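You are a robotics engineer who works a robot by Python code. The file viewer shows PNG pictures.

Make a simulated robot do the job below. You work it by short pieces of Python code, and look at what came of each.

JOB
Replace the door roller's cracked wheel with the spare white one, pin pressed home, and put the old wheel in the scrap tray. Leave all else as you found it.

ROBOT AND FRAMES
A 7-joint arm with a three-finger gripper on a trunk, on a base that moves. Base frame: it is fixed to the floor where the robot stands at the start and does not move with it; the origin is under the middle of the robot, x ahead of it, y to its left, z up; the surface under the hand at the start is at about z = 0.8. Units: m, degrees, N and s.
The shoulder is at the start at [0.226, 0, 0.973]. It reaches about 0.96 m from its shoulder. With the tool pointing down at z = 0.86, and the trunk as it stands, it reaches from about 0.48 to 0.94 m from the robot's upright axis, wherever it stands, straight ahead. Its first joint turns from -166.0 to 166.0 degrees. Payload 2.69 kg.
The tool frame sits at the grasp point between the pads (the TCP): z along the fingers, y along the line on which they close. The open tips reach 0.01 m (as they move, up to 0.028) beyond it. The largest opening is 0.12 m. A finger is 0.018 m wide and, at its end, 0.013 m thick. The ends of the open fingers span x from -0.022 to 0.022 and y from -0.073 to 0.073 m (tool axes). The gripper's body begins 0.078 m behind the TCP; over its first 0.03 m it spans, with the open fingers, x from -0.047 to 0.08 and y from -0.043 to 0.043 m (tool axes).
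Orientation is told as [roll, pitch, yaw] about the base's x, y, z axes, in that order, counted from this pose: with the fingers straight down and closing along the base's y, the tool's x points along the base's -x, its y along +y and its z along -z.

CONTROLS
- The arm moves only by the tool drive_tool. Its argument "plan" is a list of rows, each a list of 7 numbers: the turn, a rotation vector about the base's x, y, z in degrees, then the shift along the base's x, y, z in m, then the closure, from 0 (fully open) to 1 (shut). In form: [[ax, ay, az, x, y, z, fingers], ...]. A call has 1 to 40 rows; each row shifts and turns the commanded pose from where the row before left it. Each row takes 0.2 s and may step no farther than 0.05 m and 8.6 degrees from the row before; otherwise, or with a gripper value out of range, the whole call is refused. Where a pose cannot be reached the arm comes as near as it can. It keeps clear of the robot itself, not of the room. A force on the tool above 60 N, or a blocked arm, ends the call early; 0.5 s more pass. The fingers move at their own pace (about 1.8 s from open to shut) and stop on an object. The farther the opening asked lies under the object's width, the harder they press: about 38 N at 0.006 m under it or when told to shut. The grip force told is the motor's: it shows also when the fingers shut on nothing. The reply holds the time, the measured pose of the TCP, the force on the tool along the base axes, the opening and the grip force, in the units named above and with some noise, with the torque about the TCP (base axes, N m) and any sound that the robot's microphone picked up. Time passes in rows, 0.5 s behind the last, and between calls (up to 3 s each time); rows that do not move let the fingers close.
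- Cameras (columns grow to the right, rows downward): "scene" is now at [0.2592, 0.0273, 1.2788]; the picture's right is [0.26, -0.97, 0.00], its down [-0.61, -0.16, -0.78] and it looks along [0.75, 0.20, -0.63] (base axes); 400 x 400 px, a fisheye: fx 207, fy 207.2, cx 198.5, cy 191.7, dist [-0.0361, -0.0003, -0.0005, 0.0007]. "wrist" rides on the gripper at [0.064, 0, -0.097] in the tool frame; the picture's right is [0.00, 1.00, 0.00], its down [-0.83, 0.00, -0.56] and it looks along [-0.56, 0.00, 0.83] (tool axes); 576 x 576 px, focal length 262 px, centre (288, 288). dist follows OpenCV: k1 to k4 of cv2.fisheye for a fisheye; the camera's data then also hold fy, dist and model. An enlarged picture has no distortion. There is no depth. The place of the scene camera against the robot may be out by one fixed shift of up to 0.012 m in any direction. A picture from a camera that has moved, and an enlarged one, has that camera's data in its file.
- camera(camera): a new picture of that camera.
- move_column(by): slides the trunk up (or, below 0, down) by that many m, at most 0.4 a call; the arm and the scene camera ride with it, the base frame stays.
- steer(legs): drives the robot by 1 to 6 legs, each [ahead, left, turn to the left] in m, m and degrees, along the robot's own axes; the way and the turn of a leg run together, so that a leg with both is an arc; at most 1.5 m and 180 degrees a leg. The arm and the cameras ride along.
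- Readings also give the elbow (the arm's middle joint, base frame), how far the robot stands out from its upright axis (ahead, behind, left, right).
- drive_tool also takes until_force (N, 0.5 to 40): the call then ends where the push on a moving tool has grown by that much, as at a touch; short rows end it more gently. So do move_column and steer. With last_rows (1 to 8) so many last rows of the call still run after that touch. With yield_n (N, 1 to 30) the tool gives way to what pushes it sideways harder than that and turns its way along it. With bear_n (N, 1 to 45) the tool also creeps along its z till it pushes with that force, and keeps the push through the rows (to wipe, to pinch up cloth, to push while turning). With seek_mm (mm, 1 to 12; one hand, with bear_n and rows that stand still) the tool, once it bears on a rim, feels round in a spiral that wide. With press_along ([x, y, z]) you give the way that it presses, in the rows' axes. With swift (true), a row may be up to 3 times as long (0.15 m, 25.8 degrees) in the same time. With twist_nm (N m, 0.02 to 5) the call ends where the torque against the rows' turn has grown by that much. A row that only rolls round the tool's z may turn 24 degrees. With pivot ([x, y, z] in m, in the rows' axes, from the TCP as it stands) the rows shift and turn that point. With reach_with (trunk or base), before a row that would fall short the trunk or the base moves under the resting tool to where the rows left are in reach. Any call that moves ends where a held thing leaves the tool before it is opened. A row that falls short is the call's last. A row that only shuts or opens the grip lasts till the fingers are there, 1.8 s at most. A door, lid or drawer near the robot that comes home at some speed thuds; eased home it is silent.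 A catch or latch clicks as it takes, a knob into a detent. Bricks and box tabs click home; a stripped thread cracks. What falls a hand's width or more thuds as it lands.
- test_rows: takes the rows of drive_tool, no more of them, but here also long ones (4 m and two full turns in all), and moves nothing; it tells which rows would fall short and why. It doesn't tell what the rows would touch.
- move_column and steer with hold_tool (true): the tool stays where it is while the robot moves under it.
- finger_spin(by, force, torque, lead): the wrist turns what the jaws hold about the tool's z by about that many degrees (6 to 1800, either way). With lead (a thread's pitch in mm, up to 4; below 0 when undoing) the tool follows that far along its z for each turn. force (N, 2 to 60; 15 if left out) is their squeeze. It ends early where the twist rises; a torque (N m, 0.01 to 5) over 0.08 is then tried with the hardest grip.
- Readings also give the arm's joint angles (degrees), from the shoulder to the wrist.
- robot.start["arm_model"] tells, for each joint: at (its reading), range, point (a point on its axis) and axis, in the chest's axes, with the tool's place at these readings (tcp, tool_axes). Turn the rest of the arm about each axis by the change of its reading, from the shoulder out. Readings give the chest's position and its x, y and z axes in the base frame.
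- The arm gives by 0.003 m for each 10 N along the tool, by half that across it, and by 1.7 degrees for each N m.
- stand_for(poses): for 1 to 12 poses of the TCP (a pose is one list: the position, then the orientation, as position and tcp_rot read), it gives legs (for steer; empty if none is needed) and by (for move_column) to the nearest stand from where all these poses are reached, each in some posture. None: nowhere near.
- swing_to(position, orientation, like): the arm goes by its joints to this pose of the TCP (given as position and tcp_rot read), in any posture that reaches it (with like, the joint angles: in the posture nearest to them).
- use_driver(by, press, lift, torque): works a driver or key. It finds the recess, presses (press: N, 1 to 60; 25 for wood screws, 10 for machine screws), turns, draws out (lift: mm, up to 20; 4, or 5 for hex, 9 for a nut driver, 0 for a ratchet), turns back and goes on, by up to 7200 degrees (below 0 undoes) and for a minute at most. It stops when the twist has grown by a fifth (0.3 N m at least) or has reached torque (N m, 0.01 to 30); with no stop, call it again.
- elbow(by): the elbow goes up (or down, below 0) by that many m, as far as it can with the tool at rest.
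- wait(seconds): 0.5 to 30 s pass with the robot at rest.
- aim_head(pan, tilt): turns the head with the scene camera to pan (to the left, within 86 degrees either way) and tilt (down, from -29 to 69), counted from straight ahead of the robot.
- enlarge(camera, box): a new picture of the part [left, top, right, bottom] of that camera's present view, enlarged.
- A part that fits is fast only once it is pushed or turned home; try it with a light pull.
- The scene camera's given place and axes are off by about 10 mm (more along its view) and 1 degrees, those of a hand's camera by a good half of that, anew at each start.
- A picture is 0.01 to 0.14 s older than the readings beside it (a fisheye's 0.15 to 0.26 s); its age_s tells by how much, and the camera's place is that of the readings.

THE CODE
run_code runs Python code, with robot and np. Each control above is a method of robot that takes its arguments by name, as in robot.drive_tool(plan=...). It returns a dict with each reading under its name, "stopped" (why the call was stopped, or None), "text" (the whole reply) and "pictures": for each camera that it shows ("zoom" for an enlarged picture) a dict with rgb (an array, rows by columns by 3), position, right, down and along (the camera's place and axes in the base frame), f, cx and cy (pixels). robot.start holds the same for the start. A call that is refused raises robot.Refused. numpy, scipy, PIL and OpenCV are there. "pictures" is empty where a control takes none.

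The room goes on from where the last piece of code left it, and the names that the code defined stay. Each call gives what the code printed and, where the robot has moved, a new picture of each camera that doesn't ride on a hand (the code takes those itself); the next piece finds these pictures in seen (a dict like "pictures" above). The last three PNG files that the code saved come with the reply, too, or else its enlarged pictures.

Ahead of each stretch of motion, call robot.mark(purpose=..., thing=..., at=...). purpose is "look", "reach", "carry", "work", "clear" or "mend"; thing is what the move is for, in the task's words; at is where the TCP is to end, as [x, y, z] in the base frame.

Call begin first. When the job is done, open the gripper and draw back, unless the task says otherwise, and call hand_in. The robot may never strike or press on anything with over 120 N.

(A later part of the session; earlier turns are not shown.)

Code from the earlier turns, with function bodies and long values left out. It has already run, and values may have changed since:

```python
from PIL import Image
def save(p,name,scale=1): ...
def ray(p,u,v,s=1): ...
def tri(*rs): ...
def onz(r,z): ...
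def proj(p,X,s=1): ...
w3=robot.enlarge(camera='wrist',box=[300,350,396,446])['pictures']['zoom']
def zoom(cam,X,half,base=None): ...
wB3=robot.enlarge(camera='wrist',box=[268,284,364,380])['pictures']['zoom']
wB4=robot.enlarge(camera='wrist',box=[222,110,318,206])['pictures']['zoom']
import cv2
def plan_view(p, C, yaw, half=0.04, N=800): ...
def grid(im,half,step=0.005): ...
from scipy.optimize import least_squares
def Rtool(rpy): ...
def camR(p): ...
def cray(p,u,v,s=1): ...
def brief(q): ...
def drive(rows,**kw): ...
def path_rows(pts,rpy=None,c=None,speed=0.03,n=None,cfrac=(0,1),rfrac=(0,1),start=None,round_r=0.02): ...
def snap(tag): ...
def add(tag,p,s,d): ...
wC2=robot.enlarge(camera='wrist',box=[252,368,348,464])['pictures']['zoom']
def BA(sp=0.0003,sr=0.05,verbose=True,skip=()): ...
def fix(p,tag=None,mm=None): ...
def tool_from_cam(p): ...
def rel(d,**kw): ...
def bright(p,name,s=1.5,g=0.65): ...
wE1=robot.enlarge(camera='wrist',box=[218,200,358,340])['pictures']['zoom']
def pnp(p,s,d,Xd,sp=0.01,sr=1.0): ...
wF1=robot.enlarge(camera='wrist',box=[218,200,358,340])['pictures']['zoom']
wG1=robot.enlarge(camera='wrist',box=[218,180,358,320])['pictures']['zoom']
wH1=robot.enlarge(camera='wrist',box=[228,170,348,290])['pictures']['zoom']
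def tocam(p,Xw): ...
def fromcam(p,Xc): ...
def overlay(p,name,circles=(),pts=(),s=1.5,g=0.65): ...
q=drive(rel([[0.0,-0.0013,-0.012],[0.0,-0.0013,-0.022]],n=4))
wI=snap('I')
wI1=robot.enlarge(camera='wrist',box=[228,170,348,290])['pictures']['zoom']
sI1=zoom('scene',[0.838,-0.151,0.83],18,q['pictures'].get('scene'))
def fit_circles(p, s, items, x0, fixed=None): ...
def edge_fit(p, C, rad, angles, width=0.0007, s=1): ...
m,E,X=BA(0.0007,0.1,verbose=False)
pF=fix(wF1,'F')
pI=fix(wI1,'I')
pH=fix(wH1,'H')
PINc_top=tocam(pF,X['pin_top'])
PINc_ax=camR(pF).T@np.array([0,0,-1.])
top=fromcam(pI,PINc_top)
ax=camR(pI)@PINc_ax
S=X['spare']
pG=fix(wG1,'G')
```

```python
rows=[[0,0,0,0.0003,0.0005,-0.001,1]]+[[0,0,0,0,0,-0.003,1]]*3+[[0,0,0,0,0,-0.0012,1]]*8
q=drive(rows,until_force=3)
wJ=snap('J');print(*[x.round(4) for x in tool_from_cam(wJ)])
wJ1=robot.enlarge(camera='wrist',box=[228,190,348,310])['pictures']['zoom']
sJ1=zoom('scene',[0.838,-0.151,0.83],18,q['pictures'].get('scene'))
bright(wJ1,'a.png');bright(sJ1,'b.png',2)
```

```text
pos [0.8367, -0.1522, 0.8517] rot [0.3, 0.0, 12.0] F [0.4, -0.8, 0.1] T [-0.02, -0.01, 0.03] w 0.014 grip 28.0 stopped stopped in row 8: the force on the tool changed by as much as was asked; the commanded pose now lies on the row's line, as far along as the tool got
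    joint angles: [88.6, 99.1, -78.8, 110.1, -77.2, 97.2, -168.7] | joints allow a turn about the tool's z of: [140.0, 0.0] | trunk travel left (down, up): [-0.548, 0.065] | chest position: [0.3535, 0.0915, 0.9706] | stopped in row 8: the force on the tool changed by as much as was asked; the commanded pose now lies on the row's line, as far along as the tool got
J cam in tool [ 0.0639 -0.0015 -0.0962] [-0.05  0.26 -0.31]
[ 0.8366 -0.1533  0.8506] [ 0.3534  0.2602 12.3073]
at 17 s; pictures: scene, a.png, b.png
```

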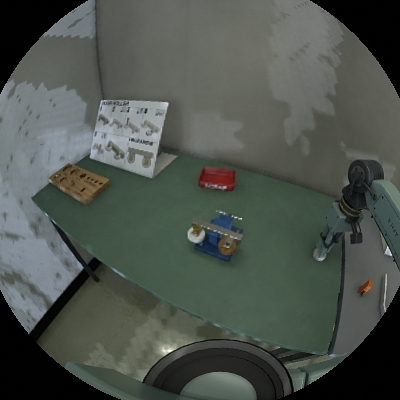

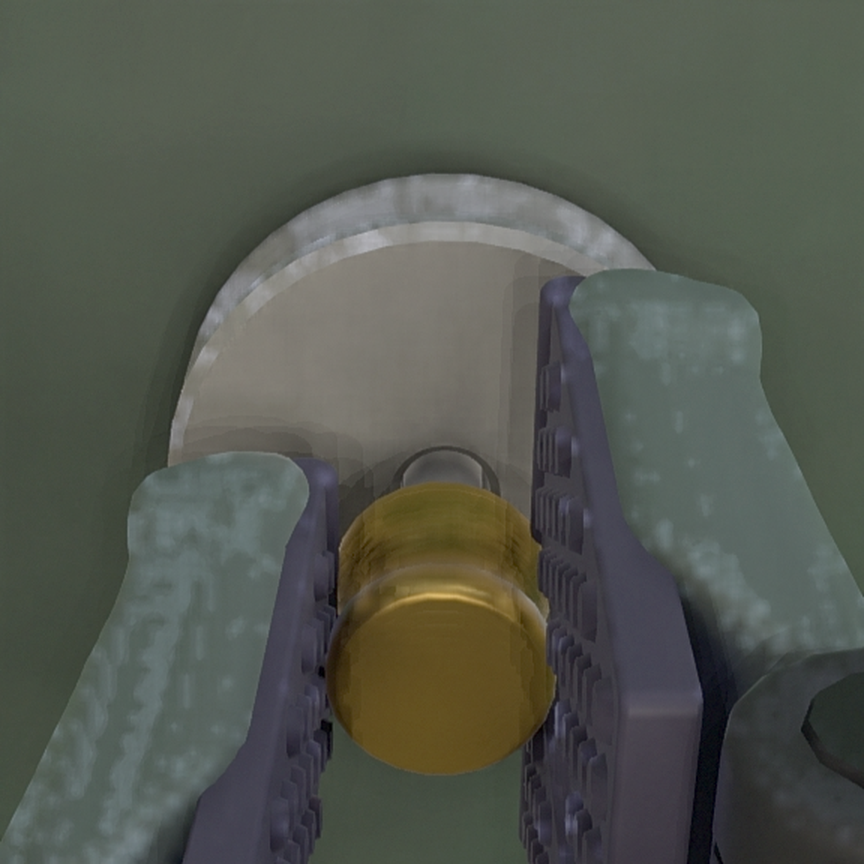

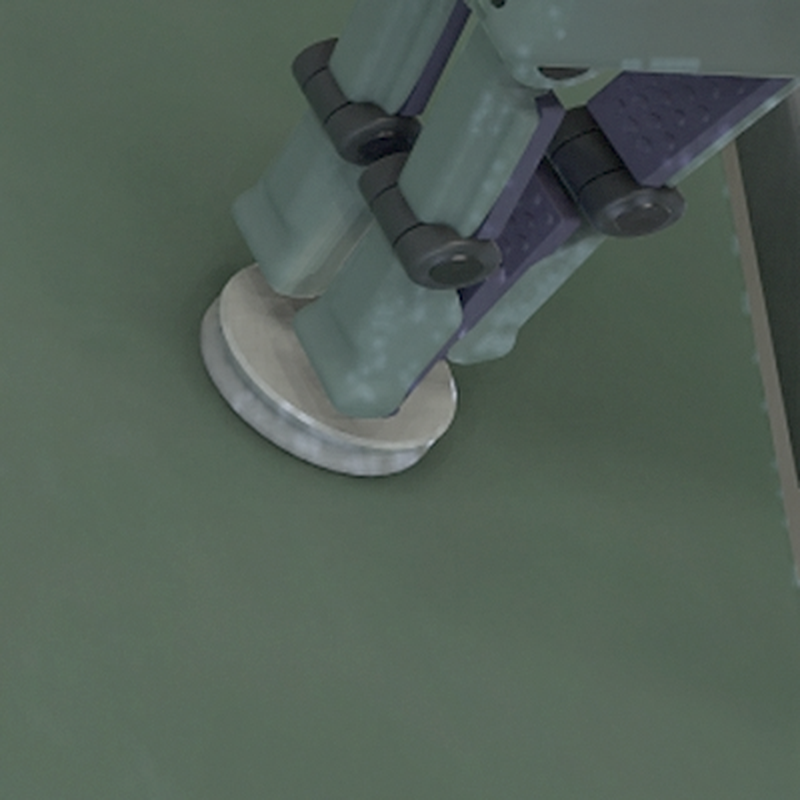

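```python
PARK1=dict(q=q,cam=wJ)
robot.mark(purpose='clear',thing="pin, standing in the spare wheel",at=[0.8367,-0.152,0.885])
q=drive([[0,0,0,0,0,0,0.77]]+[[0,0,0,0,0,dz,0.77] for dz in (0.004,0.010,0.014)])
wK=snap('K')
wK1=robot.enlarge(camera='wrist',box=[228,170,348,290])['pictures']['zoom']
bright(wK1,'a.png')
robot.mark(purpose='reach',thing="cracked wheel",at=[0.7603,0.1251,0.900])
q=drive(path_rows([[0.825,-0.12,0.93],[0.762,0.09,0.955],[0.7603,0.1251,0.95],[0.7603,0.1251,0.93]],rpy=[0,0,12],c=0.575,speed=0.04,cfrac=(0.1,0.7),round_r=0.03))
wL=snap('L')
wL1=robot.enlarge(camera='wrist',box=[198,170,378,350])['pictures']['zoom']
sL1=zoom('scene',[0.765,0.1274,0.90],22,q['pictures'].get('scene'))
bright(wL1,'b.png',2);bright(sL1,'c.png',2)
```

```text
pos [0.838, -0.1497, 0.8796] rot [0.3, 0.0, 12.0] F [-0.6, 0.7, -0.5] T [0.02, -0.02, -0.02] w 0.028 grip 0.1 stopped None
    joint angles: [88.1, 101.1, -76.1, 108.4, -74.6, 99.3, -169.0] | joints allow a turn about the tool's z of: [100.0, 0.0] | trunk travel left (down, up): [-0.548, 0.065] | chest position: [0.3535, 0.0915, 0.9706]
K cam in tool [ 0.0663 -0.0028 -0.0969] [-0.1   0.26 -0.42]
pos [0.758, 0.1235, 0.9293] rot [-0.2, 0.1, 11.9] F [-0.1, 0.5, 0.7] T [0.03, 0.03, -0.02] w 0.0512 grip 0.1 stopped None
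    joint angles: [67.5, 111.2, -63.1, 130.9, -56.6, 94.9, -121.9] | joints allow a turn about the tool's z of: [30.0, -60.0] | trunk travel left (down, up): [-0.548, 0.065] | chest position: [0.3537, 0.0914, 0.9706]
L cam in tool [ 0.0645 -0.0016 -0.0953] [-0.11  0.22 -0.22]
at 21 s; pictures: scene, a.png, b.png, c.png
```

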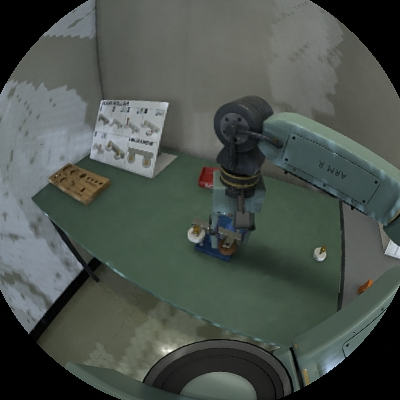

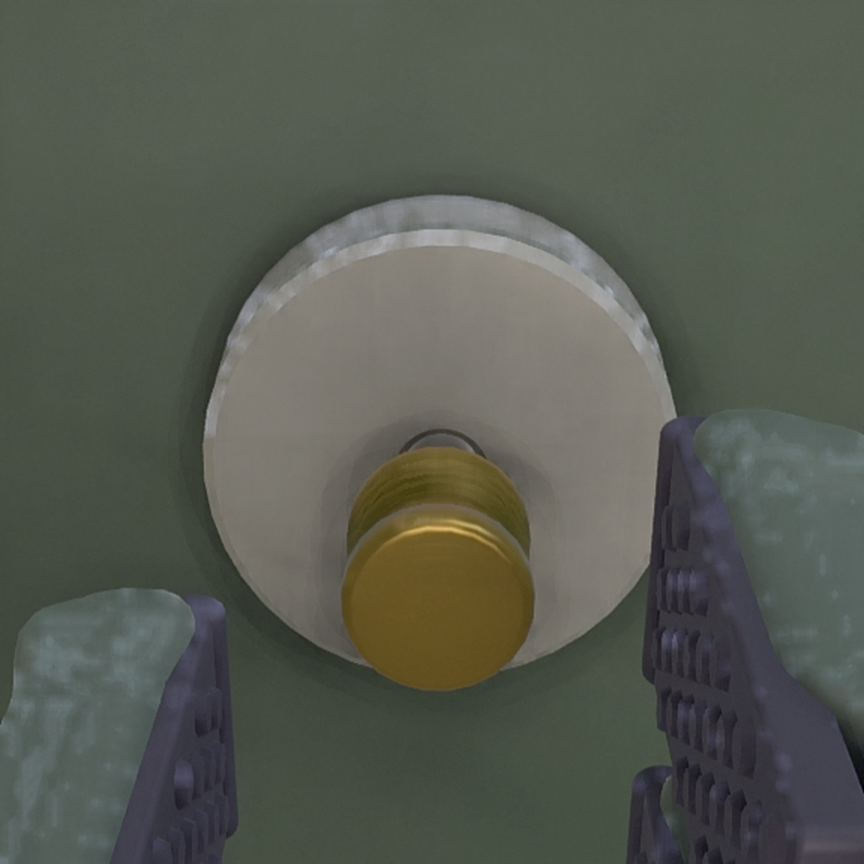

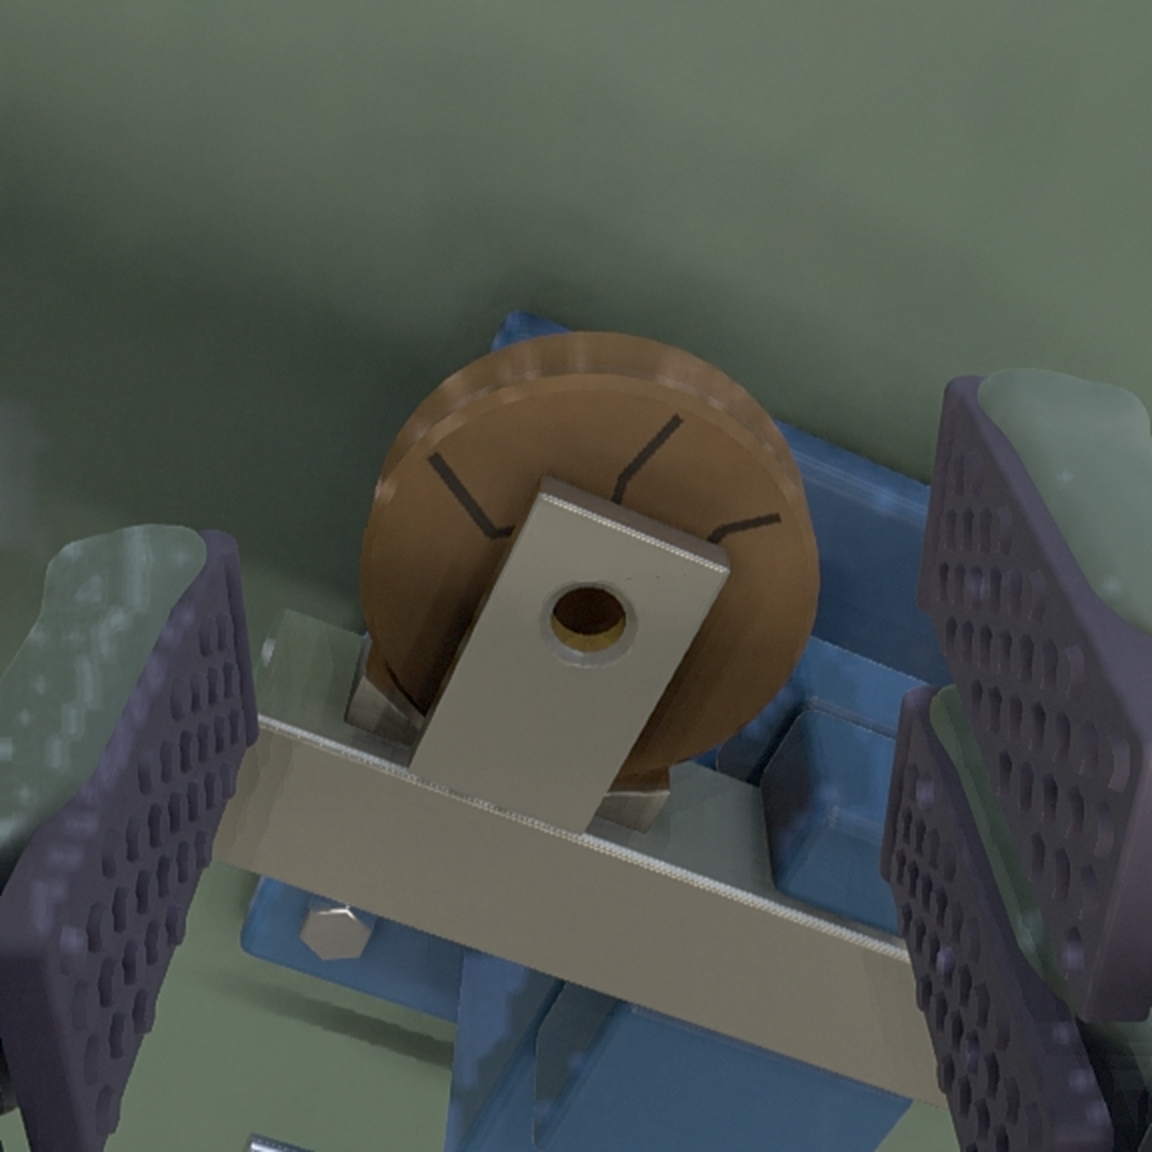

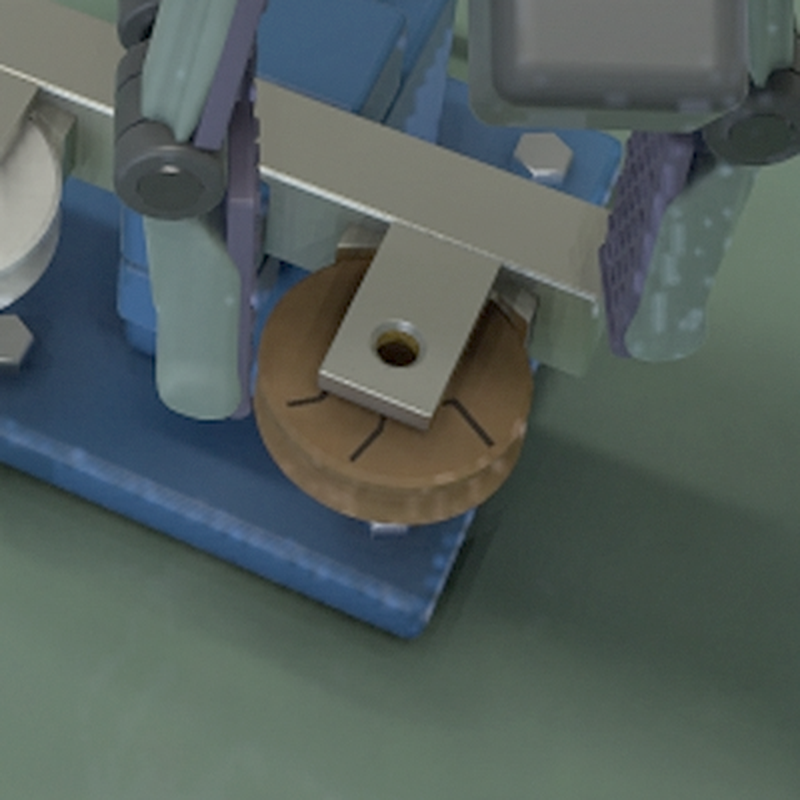

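```python
add('L',wL1,2,{'fork_c1':(539,493),'fork_c2':(729,571),'fork_root1':(408,767),'crack1':(433,455),'crack2':(680,417),'crack3':(780,518),'hole':(588,623)})
add('G',wG1,1.5,{'hole':(442,354)})
m,E,X=BA(0.0007,0.1)
for k in ('hole','pin_top','fork_c1','fork_c2','crack2','bar_FR','bar_FL','spare'): print(k,X[k].round(4))
def rframe():
    U=X['bar_FL']-X['bar_FR'];U[2]=0;U/=np.linalg.norm(U);V=np.array([U[1],-U[0],0]);return U,V
U,V=rframe();print('yaw',np.degrees(np.arctan2(V[1],V[0])))
def uvz(P): d=np.array(P)-X['hole'];return (np.array([d@U,d@V,d[2]])*1000).round(1)
pL=fix(wL1,'L')
sL=pnp(sL1,2,{'fork_c1':(430,416),'fork_c2':(319,374),'crack1':(493,444),'crack2':(352,460),'crack3':(288,405),'hole':(399,343),'bar_FR':(596,298)},X)
t1=tri(ray(sL,250,416,2),ray(pL,947,379,2));t2=tri(ray(sL,612,355,2),ray(pL,234,534,2))
print('front finger',t1,uvz(t1[0]),'thumb',t2,uvz(t2[0]))
zt=(t1[0][2]+t2[0][2])/2
Q=[onz(ray(pL,*uv,2),zt) for uv in ((234,534),(259,742),(947,379),(916,606),(904,692),(878,875))]
for P in Q: print(uvz(P))
a=(Q[0]+Q[1])/2;b=(Q[2]+Q[3]+Q[4]+Q[5])/4;cen=(a+b)/2
yh=np.array([-np.sin(np.radians(12)),np.cos(np.radians(12)),0]);xh=np.array([yh[1],-yh[0],0])
print('open',np.linalg.norm(a-b).round(4),'wheel rel. finger centre: ahead',((X['hole']-cen)@xh).round(4),'left',((X['hole']-cen)@yh).round(4))
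print('jaw corner top',uvz(tri(ray(pL,831,815,2),ray(fix(wB4,'B'),577,508,1.5))[0]),'low',uvz(onz(ray(fix(wB4,'B'),583,462,1.5),0.872)))
```

```text
cost 25.6 n 83 mount t(cam) [-0.0023  0.0014  0.0008] tool [-0.0016 -0.0023 -0.0001] rot [-0.83 -0.2  -0.55]
  A [-0.11 -0.22  0.17] [-0.1   0.06 -0.13]
  B [-0.03  0.08 -0.22] [0.06 0.01 0.04]
  C [-0.05  0.25  0.09] [ 0.03 -0.04  0.02]
  D [0.31 0.27 0.19] [ 0.01 -0.01  0.  ]
  E [ 0.71 -0.89 -0.43] [-0.02 -0.02 -0.01]
  F [-1.32 -0.87 -0.13] [-0.04  0.01  0.01]
  G [-0.1   0.7  -0.02] [ 0.04  0.01 -0.  ]
  H [-0.3   0.49 -0.08] [0.02 0.02 0.01]
  I [ 0.06 -0.36 -0.01] [-0.02 -0.   -0.01]
  L [0.39 0.16 0.44] [-0.01 -0.04  0.03]
  big [('C', 'fork_c1', [-0.2, 0.7]), ('A', 'Rbl', [-0.9, -0.0])]
hole [0.771  0.1232 0.8955]
pin_top [0.7709 0.1232 0.9095]
fork_c1 [0.7594 0.1164 0.8958]
fork_c2 [0.7628 0.1339 0.896 ]
crack2 [0.752  0.1269 0.8912]
bar_FR [0.7878 0.095  0.8952]
bar_FL [0.8132 0.2216 0.8956]
spare [ 0.8439 -0.1543  0.8194]
yaw -11.328306097063498
pnp [-0.3 -5.9 -2.3] [0.35 0.3  0.18] max res px 2.3
front finger (array([0.7343, 0.1398, 0.9207]), [0.001, 0.001]) [  9.  -39.2  25.2] thumb (array([0.7513, 0.0945, 0.9288]), [0.0011, 0.0011]) [-32.1 -13.7  33.3]
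[-31.2 -12.   29.3]
[-24.6   3.4  29.3]
[  6.6 -40.8  29.3]
[ 13.  -25.9  29.3]
[ 15.8 -19.5  29.3]
[22.4 -4.3 29.3]
open 0.0461 wheel rel. finger centre: ahead 0.015 left 0.0008
jaw corner top [29.8 10.6 -0.5] low [ 29.6   9.2 -23.5]
at 21 s; pictures: none, as the robot has not moved
```

```python
print('cam z',pL['position'][2],fix(wE1,'E')['position'][2],fix(wF1,'F')['position'][2])
for zt in (0.9126,0.910):
    Q=[onz(ray(pL,*uv,2),zt) for uv in ((234,534),(259,742),(947,379),(916,606),(904,692),(878,875))]
    print([uvz(P).tolist() for P in Q])
    a=(Q[0]+Q[1])/2;b=(Q[2]+Q[3]+Q[4]+Q[5])/4;cen=(a+b)/2
    print('open',np.linalg.norm(a-b).round(4),'span',np.linalg.norm(Q[2]-Q[5]).round(4),'wheel rel. finger centre: ahead',((X['hole']-cen)@xh).round(4),'left',((X['hole']-cen)@yh).round(4))
# where the pin axis (groove centre in the grip) lies now
pF=fix(wF1,'F');PINc_top=tocam(pF,X['pin_top']);PINc_ax=camR(pF).T@np.array([0,0,-1.])
g=fromcam(pL,PINc_top+PINc_ax*0.0135);print('groove point',uvz(g),((X['hole']-g)@xh).round(4),((X['hole']-g)@yh).round(4))
S=np.array([*X['hole'][:2],X['crack2'][2]])
overlay(pL,'a.png',[(S,0.0198,(255,0,0)),(S-[0,0,0.001],0.0208,(0,255,0)),(S-[0,0,0.011],0.0208,(0,0,255))],s=2)
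```

```text
cam z 1.0252270440833355 1.011064849761627 1.0103725846799503
[[-31.3, -5.2, 17.1], [-23.8, 12.0, 17.1], [11.0, -37.5, 17.1], [18.2, -20.7, 17.1], [21.4, -13.6, 17.1], [28.7, 3.4, 17.1]]
open 0.0516 span 0.0446 wheel rel. finger centre: ahead 0.0078 left 0.0008
[[-31.4, -3.7, 14.5], [-23.7, 13.9, 14.5], [12.0, -36.8, 14.5], [19.4, -19.6, 14.5], [22.6, -12.3, 14.5], [30.0, 5.1, 14.5]]
open 0.0529 span 0.0456 wheel rel. finger centre: ahead 0.0062 left 0.0009
groove point [-3.1 -6.2 15.1] 0.007 0.0004
at 21 s; pictures: a.png
```

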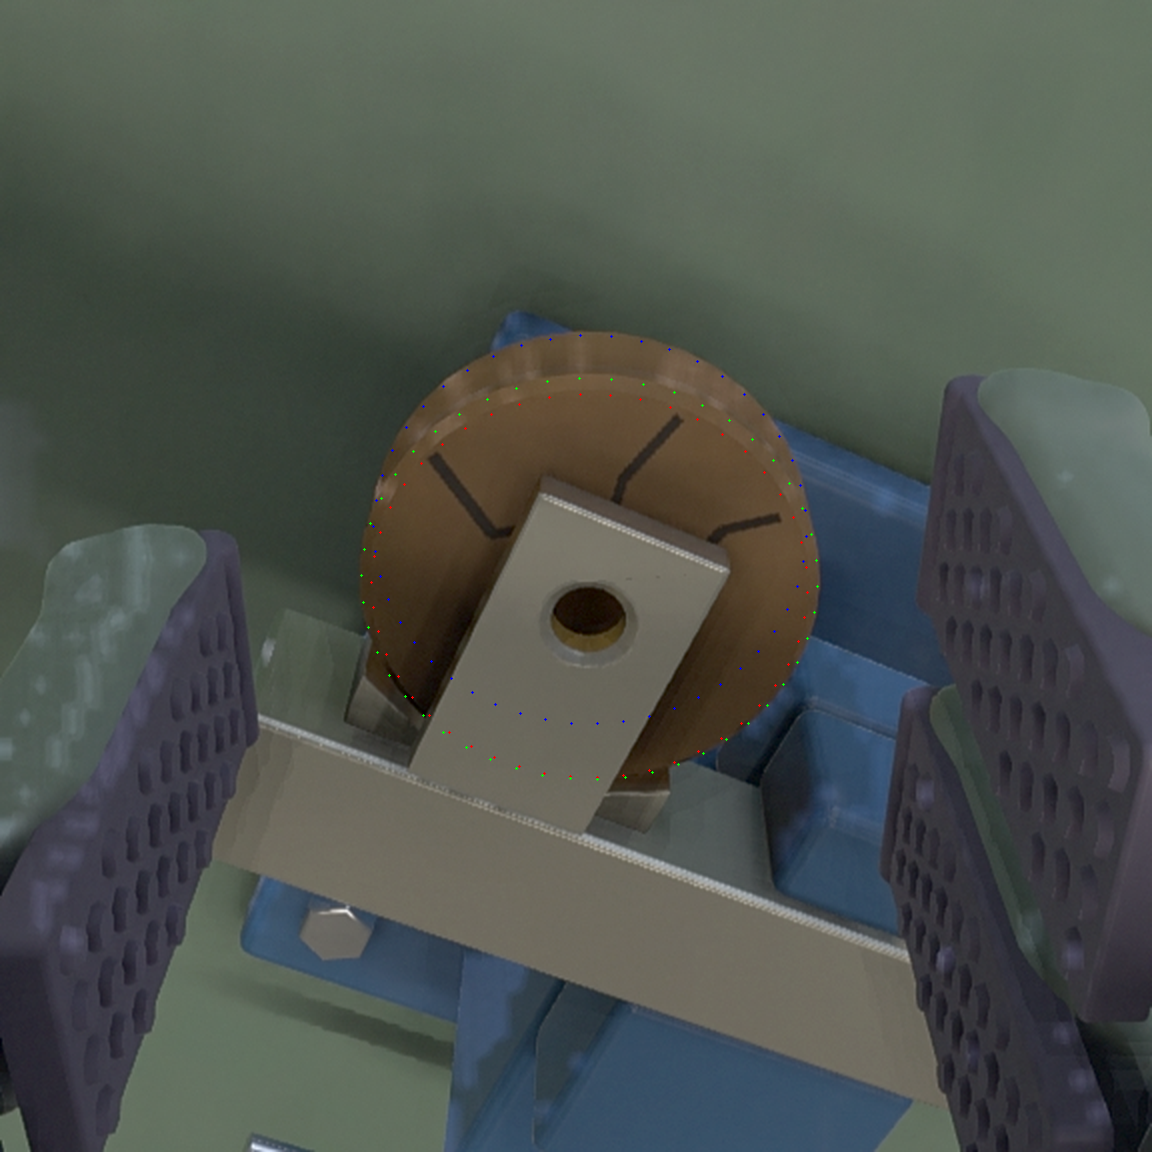

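```python
d=0.002*xh+0.0006*yh
c=0.575
rows=[[0,0,0,d[0]*0.6,d[1]*0.6,-0.005,c],[0,0,0,d[0]*0.4,d[1]*0.4,-0.005,c]]+[[0,0,0,0,0,-0.005,c]]*3+[[0,0,0,0,0,-0.003,c],[0,0,0,0,0,-0.002,c]]
q=drive(rows,until_force=4)
wM=snap('M')
wM1=robot.enlarge(camera='wrist',box=[198,170,378,350])['pictures']['zoom']
sM1=zoom('scene',[0.765,0.1274,0.89],22,q['pictures'].get('scene'))
bright(wM1,'a.png',2);bright(sM1,'b.png',2)
```

```text
pos [0.7612, 0.124, 0.901] rot [-0.1, 0.1, 11.9] F [0.0, 0.9, -0.3] T [-0.02, 0.03, 0.01] w 0.0512 grip 0.0 stopped None
    joint angles: [67.1, 109.4, -67.0, 133.1, -60.4, 92.5, -121.4] | joints allow a turn about the tool's z of: [40.0, -60.0] | trunk travel left (down, up): [-0.548, 0.065] | chest position: [0.3536, 0.0915, 0.9706]
M cam in tool [ 0.065  -0.0014 -0.0947] [ 0.05  0.1  -0.38]
at 22 s; pictures: scene, a.png, b.png
```

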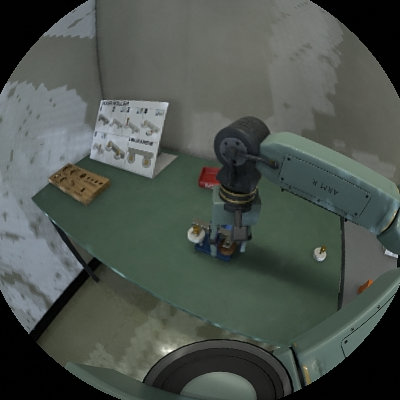

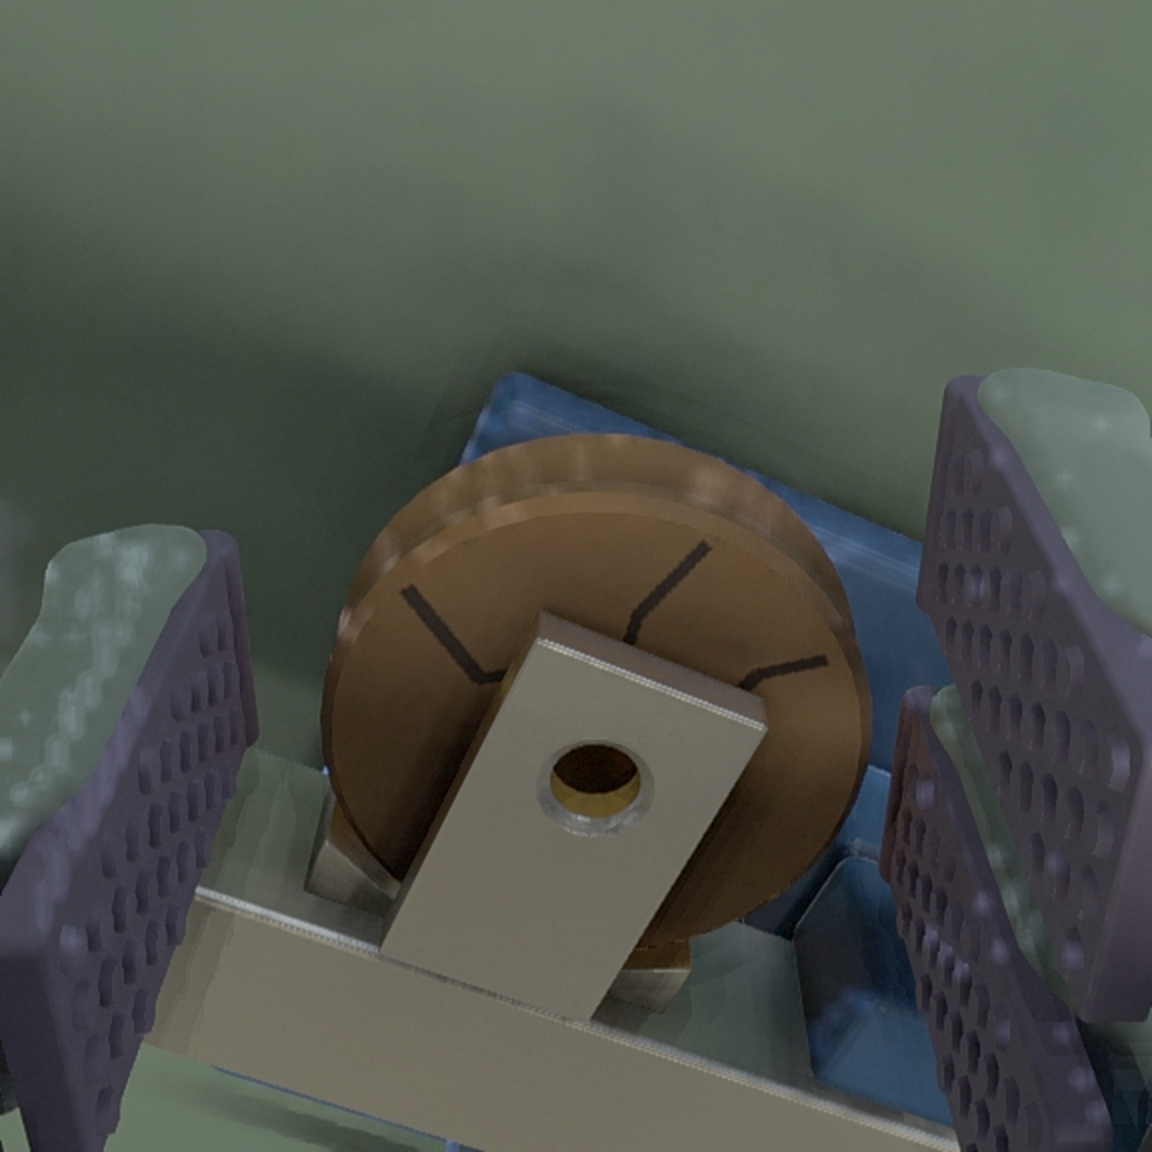

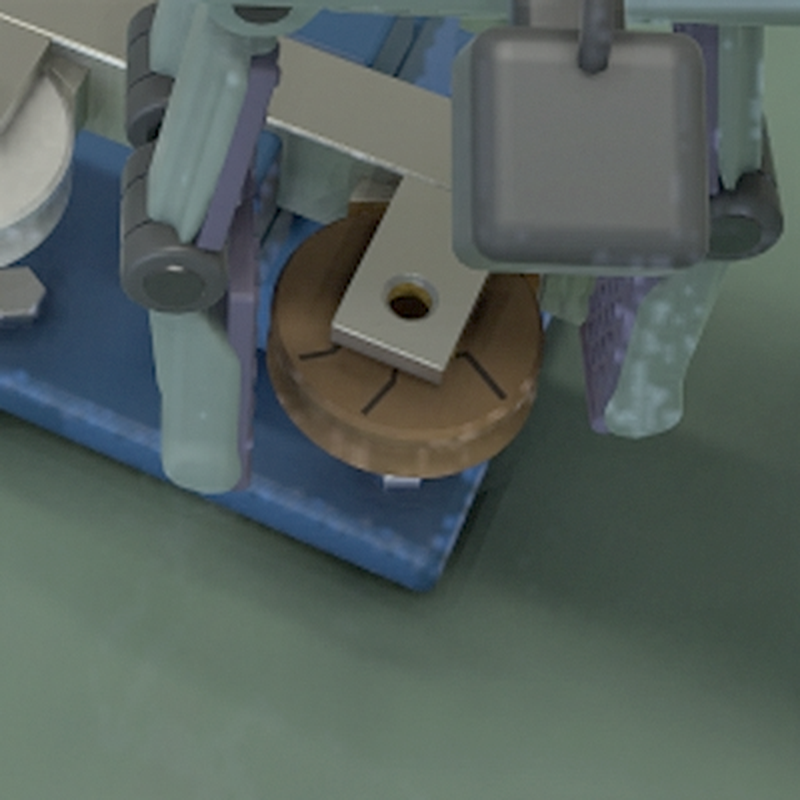

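```python
add('M',wM1,2,{'fork_c1':(536,640),'fork_c2':(768,730),'fork_root1':(379,955),'crack1':(406,590),'crack2':(708,544),'crack3':(827,661),'hole':(596,788)})
m,E,X=BA(0.0007,0.1,verbose=False);U,V=rframe()
pM=fix(wM1,'M');pF=fix(wF1,'F');PINc_top=tocam(pF,X['pin_top']);PINc_ax=camR(pF).T@np.array([0,0,-1.])
g=fromcam(pM,PINc_top+PINc_ax*0.0135);print('cam z',pM['position'][2],'groove point',uvz(g),((X['hole']-g)@xh).round(4),((X['hole']-g)@yh).round(4))
for dz in (0.1126,0.115):
    zt=pM['position'][2]-dz
    Q=[onz(ray(pM,*uv,2),zt) for uv in ((234,534),(259,742),(947,379),(916,606),(904,692),(878,875))]
    a=(Q[0]+Q[1])/2;b=(Q[2]+Q[3]+Q[4]+Q[5])/4;cen=(a+b)/2
    print([uvz(P).tolist() for P in Q],'ahead',((X['hole']-cen)@xh).round(4),'left',((X['hole']-cen)@yh).round(4))
```

```text
cam z 0.9956933580544222 groove point [ -2.5  -3.2 -14.3] 0.0039 0.001
[[-30.6, -2.1, -12.4], [-23.1, 15.2, -12.4], [11.6, -34.4, -12.4], [19.0, -17.6, -12.4], [22.0, -10.5, -12.4], [29.4, 6.5, -12.4]] ahead 0.0047 left 0.0015
[[-30.7, -0.6, -14.8], [-23.1, 16.9, -14.8], [12.5, -33.7, -14.8], [20.0, -16.6, -14.8], [23.2, -9.3, -14.8], [30.6, 8.1, -14.8]] ahead 0.0032 left 0.0015
at 22 s; pictures: none, as the robot has not moved
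```

```python
d=-0.001*xh+0.0011*yh
q=drive([[0,0,0,d[0],d[1],-0.0008,0.61],[0,0,0,0,0,0,0.75],[0,0,0,0,0,0,0.75],[0,0,0,0,0,0,0.75]])
wN=snap('N')
wN1=robot.enlarge(camera='wrist',box=[198,170,378,350])['pictures']['zoom']
sN1=zoom('scene',[0.765,0.1274,0.89],22,q['pictures'].get('scene'))
bright(wN1,'a.png',2);bright(sN1,'b.png',2)
```

```text
pos [0.7595, 0.124, 0.9004] rot [-0.1, 0.1, 11.9] F [1.0, -0.1, -0.1] T [0.03, -0.01, -0.02] w 0.0415 grip 38.0 stopped None
    mean force: [-0.29, -0.24, 0.26] | joint angles: [67.1, 109.3, -67.0, 133.3, -60.5, 92.4, -121.1] | joints allow a turn about the tool's z of: [40.0, -60.0] | trunk travel left (down, up): [-0.548, 0.065] | chest position: [0.3535, 0.0915, 0.9706]
N cam in tool [ 0.0644 -0.0013 -0.0958] [-0.03  0.06 -0.3 ]
at 24 s; pictures: scene, a.png, b.png
```

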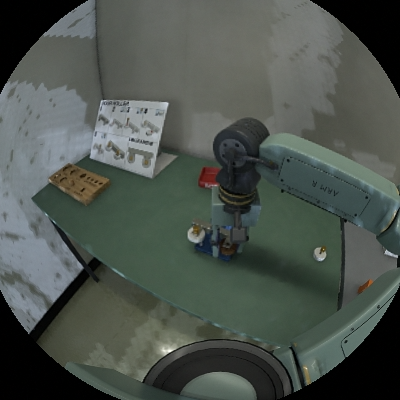

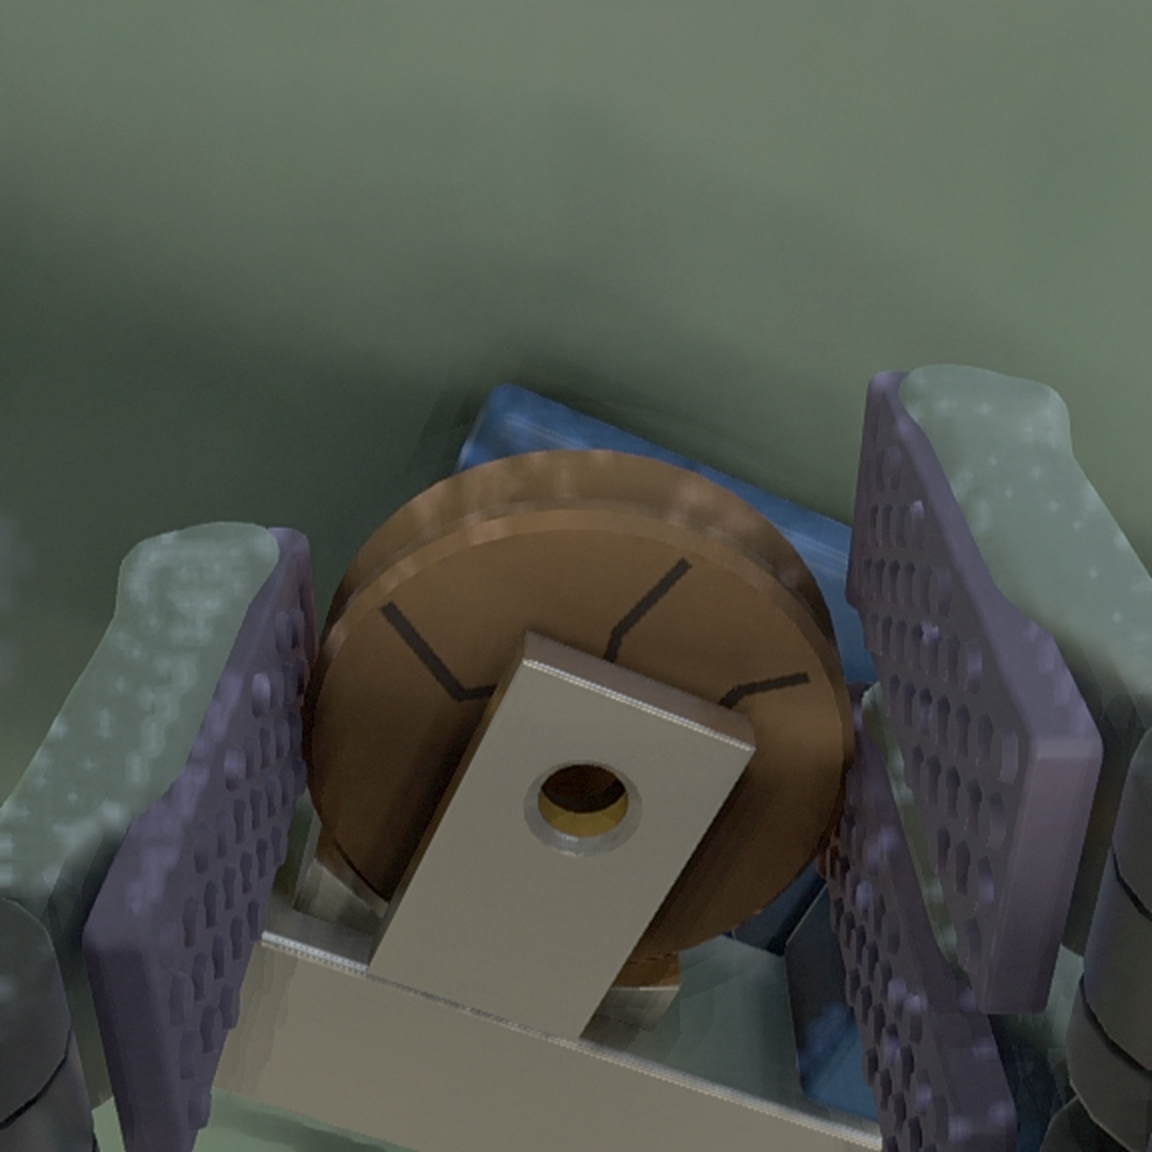

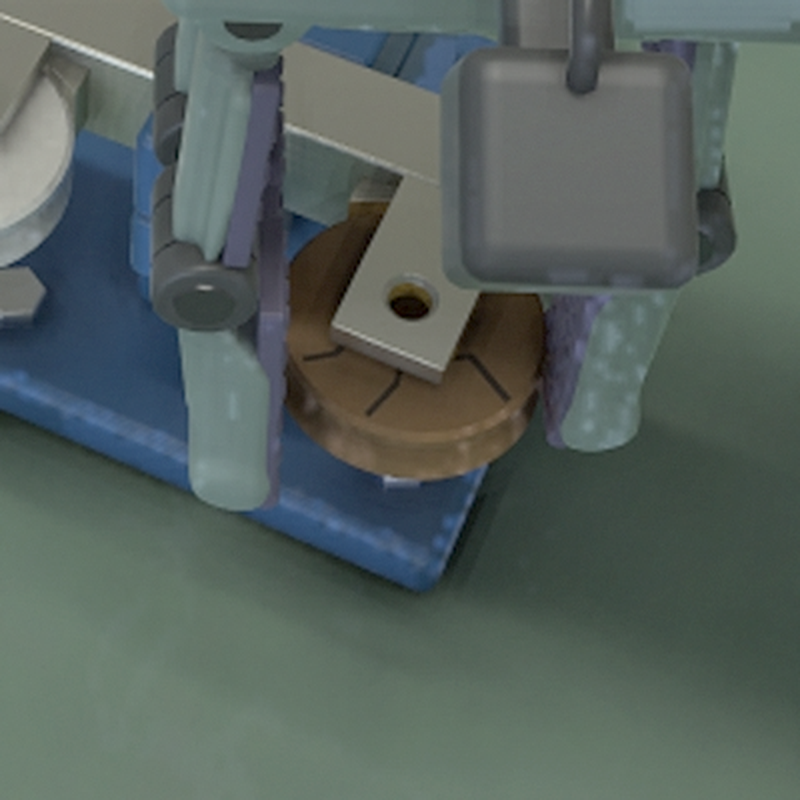

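```python
WHEEL_HOME=dict(q=q,cam=wN)
robot.mark(purpose='work',thing="cracked wheel: slide it out of the fork",at=[0.7595-0.048*V[0],0.124-0.048*V[1],0.9004])
rows=[[0,0,0,*(-V*s),0.75] for s in (0.003,0.005,0.005,0.005,0.005,0.005,0.005,0.005,0.005,0.005)]
rows[0][5]=0.0002
q=drive(rows,until_force=12)
wO=snap('O')
wO1=robot.enlarge(camera='wrist',box=[198,220,378,400])['pictures']['zoom']
sO1=zoom('scene',[0.755,0.1274,0.885],22,q['pictures'].get('scene'))
bright(wO1,'a.png',2);bright(sO1,'b.png',2)
```

```text
pos [0.7133, 0.1339, 0.8998] rot [-0.1, 0.0, 11.9] F [0.4, -0.5, 1.3] T [-0.03, -0.02, -0.01] w 0.0415 grip 38.0 stopped None
    joint angles: [69.2, 110.2, -62.3, 140.3, -56.3, 90.9, -115.6] | joints allow a turn about the tool's z of: [30.0, -70.0] | trunk travel left (down, up): [-0.548, 0.065] | chest position: [0.3535, 0.0915, 0.9714]
O cam in tool [ 0.0641 -0.0011 -0.0954] [ 0.03  0.15 -0.36]
at 26 s; pictures: scene, a.png, b.png
```

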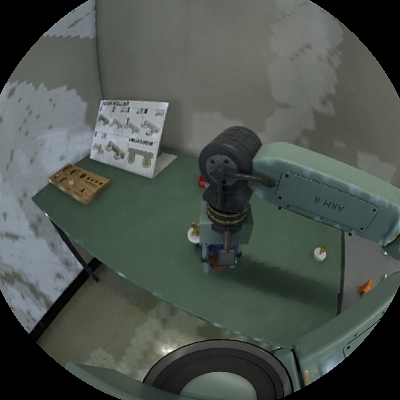

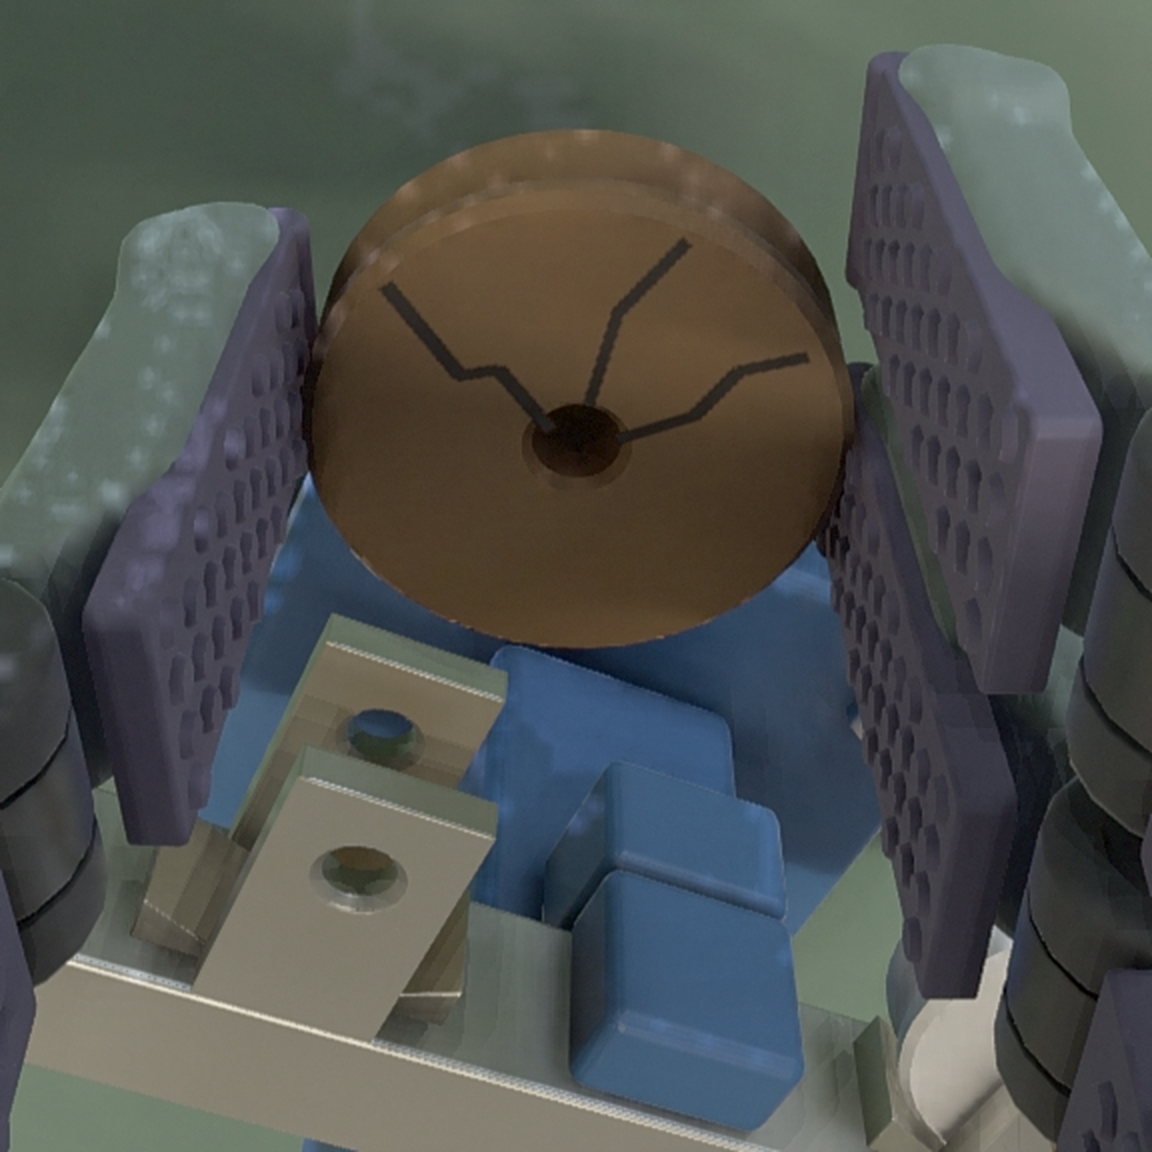

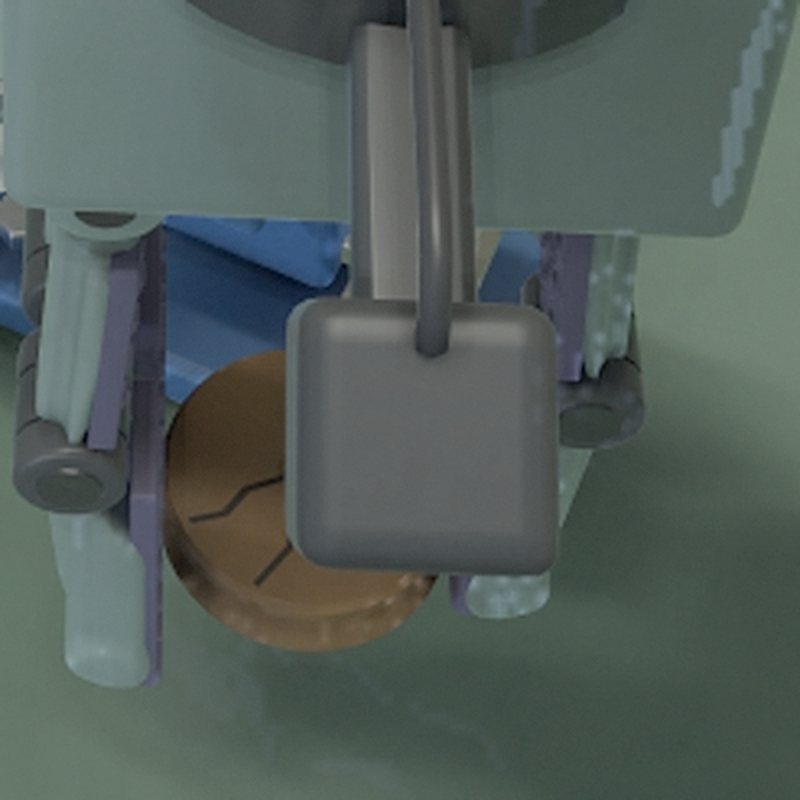

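```python
add('N',wN1,2,{'fork_c1':(522,659),'fork_c2':(756,749),'fork_root1':(366,976),'hole':(583,809)})
add('O',wO1,2,{'fork_c1':(300,777),'fork_c2':(495,838),'fork_root1':(190,991),'hole':(359,879)})
m,E,X=BA(0.0007,0.1,verbose=False);U,V=rframe()
pO=fix(wO1,'O');pN=fix(wN1,'N')
def on_vertical(p,uv,s,P):
    o,d=ray(p,*uv,s);n=np.array(P[:2])-o[:2];t=(n@n)/(d[:2]@n);return o+t*d
for nm,uv,k in (('upper underside',(304,748),'fork_c1'),('upper underside',(497,804),'fork_c2'),('lower top',(326,643),'fork_c1'),('lower top',(504,702),'fork_c2'),('lower underside',(332,615),'fork_c1'),('lower hole',(382,740),'hole')):
    print(nm,uvz(on_vertical(pO,uv,2,X[k])),uvz(X[k]))
print('wheel top',uvz(X['crack1']),uvz(X['crack2']),'cam z',pN['position'][2].round(4),pO['position'][2].round(4))
TR=[tri(ray(fix(w3,'A'),*a,1.5),ray(fix(wB3,'B'),*b,1.5),ray(fix(wC2,'C'),*c_,1.5)) for a,b,c_ in (((203,391),(143,333),(76,357)),((686,388),(742,321),(826,422)),((646,579),(712,626),(700,685)),((203,586),(167,638),(33,633)))]
print(TR);TC=np.mean([t[0] for t in TR],0);print(TC)
tgt=np.array([TC[0]-0.005-0.005-0.004,TC[1]+0.003-0.001,0.868])
rows=path_rows([[0.712,0.134,0.965],[0.90,0.168,0.965],[tgt[0],tgt[1],0.915],tgt],rpy=[0,0,12],speed=0.04,round_r=0.04)
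tst=robot.test_rows(plan=[[float(x) for x in r_] for r_ in rows+[[0,0,0,0,0,-0.04,0.75]]])['text'];print(len(rows),tgt,tst)
if tst.startswith('every'):
    robot.mark(purpose='carry',thing="cracked wheel to the scrap tray",at=[tgt[0],tgt[1],0.834])
    q=drive(rows)
    wP=snap('P')
    wP1=robot.enlarge(camera='wrist',box=[148,130,428,410])['pictures']['zoom']
    sP1=zoom('scene',[TC[0],TC[1],0.84],24,q['pictures'].get('scene'))
    bright(wP1,'a.png',1.5);bright(sP1,'b.png',2)
```

```text
upper underside [-8.9 -9.7 -3.5] [-8.8 -9.7 -0.3]
upper underside [ 8.9 -9.8 -3.9] [ 9.  -9.8  0. ]
lower top [ -8.8  -9.7 -16.9] [-8.8 -9.7 -0.3]
lower top [  8.9  -9.8 -16.7] [ 9.  -9.8  0. ]
lower underside [ -8.7  -9.7 -20.9] [-8.8 -9.7 -0.3]
lower hole [  0.2  -0.1 -17. ] [0. 0. 0.]
wheel top [-17.9  -7.1  -5. ] [  0.  -18.9  -5.1] cam z 0.9947 0.9954
[(array([1.0638, 0.146 , 0.8379]), [0.0011, 0.0013, 0.0007]), (array([1.0569, 0.2706, 0.8385]), [0.0007, 0.0003, 0.0005]), (array([1.1491, 0.2779, 0.838 ]), [0.0003, 0.0001, 0.0003]), (array([1.1563, 0.1528, 0.8381]), [0.0, 0.0004, 0.0004])]
[1.106525 0.211825 0.838125]
16 [1.092525 0.213825 0.868   ] every row is in reach
pos [1.0922, 0.213, 0.867] rot [-0.1, 0.1, 11.9] F [0.5, 0.5, -0.3] T [0.02, 0.04, -0.01] w 0.0415 grip 37.8 stopped None
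    joint angles: [18.8, 103.6, -90.9, 57.9, -78.0, 96.5, -152.2] | joints allow a turn about the tool's z of: [330.0, -20.0] | trunk travel left (down, up): [-0.548, 0.065] | chest position: [0.3525, 0.0909, 0.9707]
P cam in tool [ 0.0649 -0.0005 -0.0958] [ 0.08  0.13 -0.31]
at 30 s; pictures: scene, a.png, b.png
```

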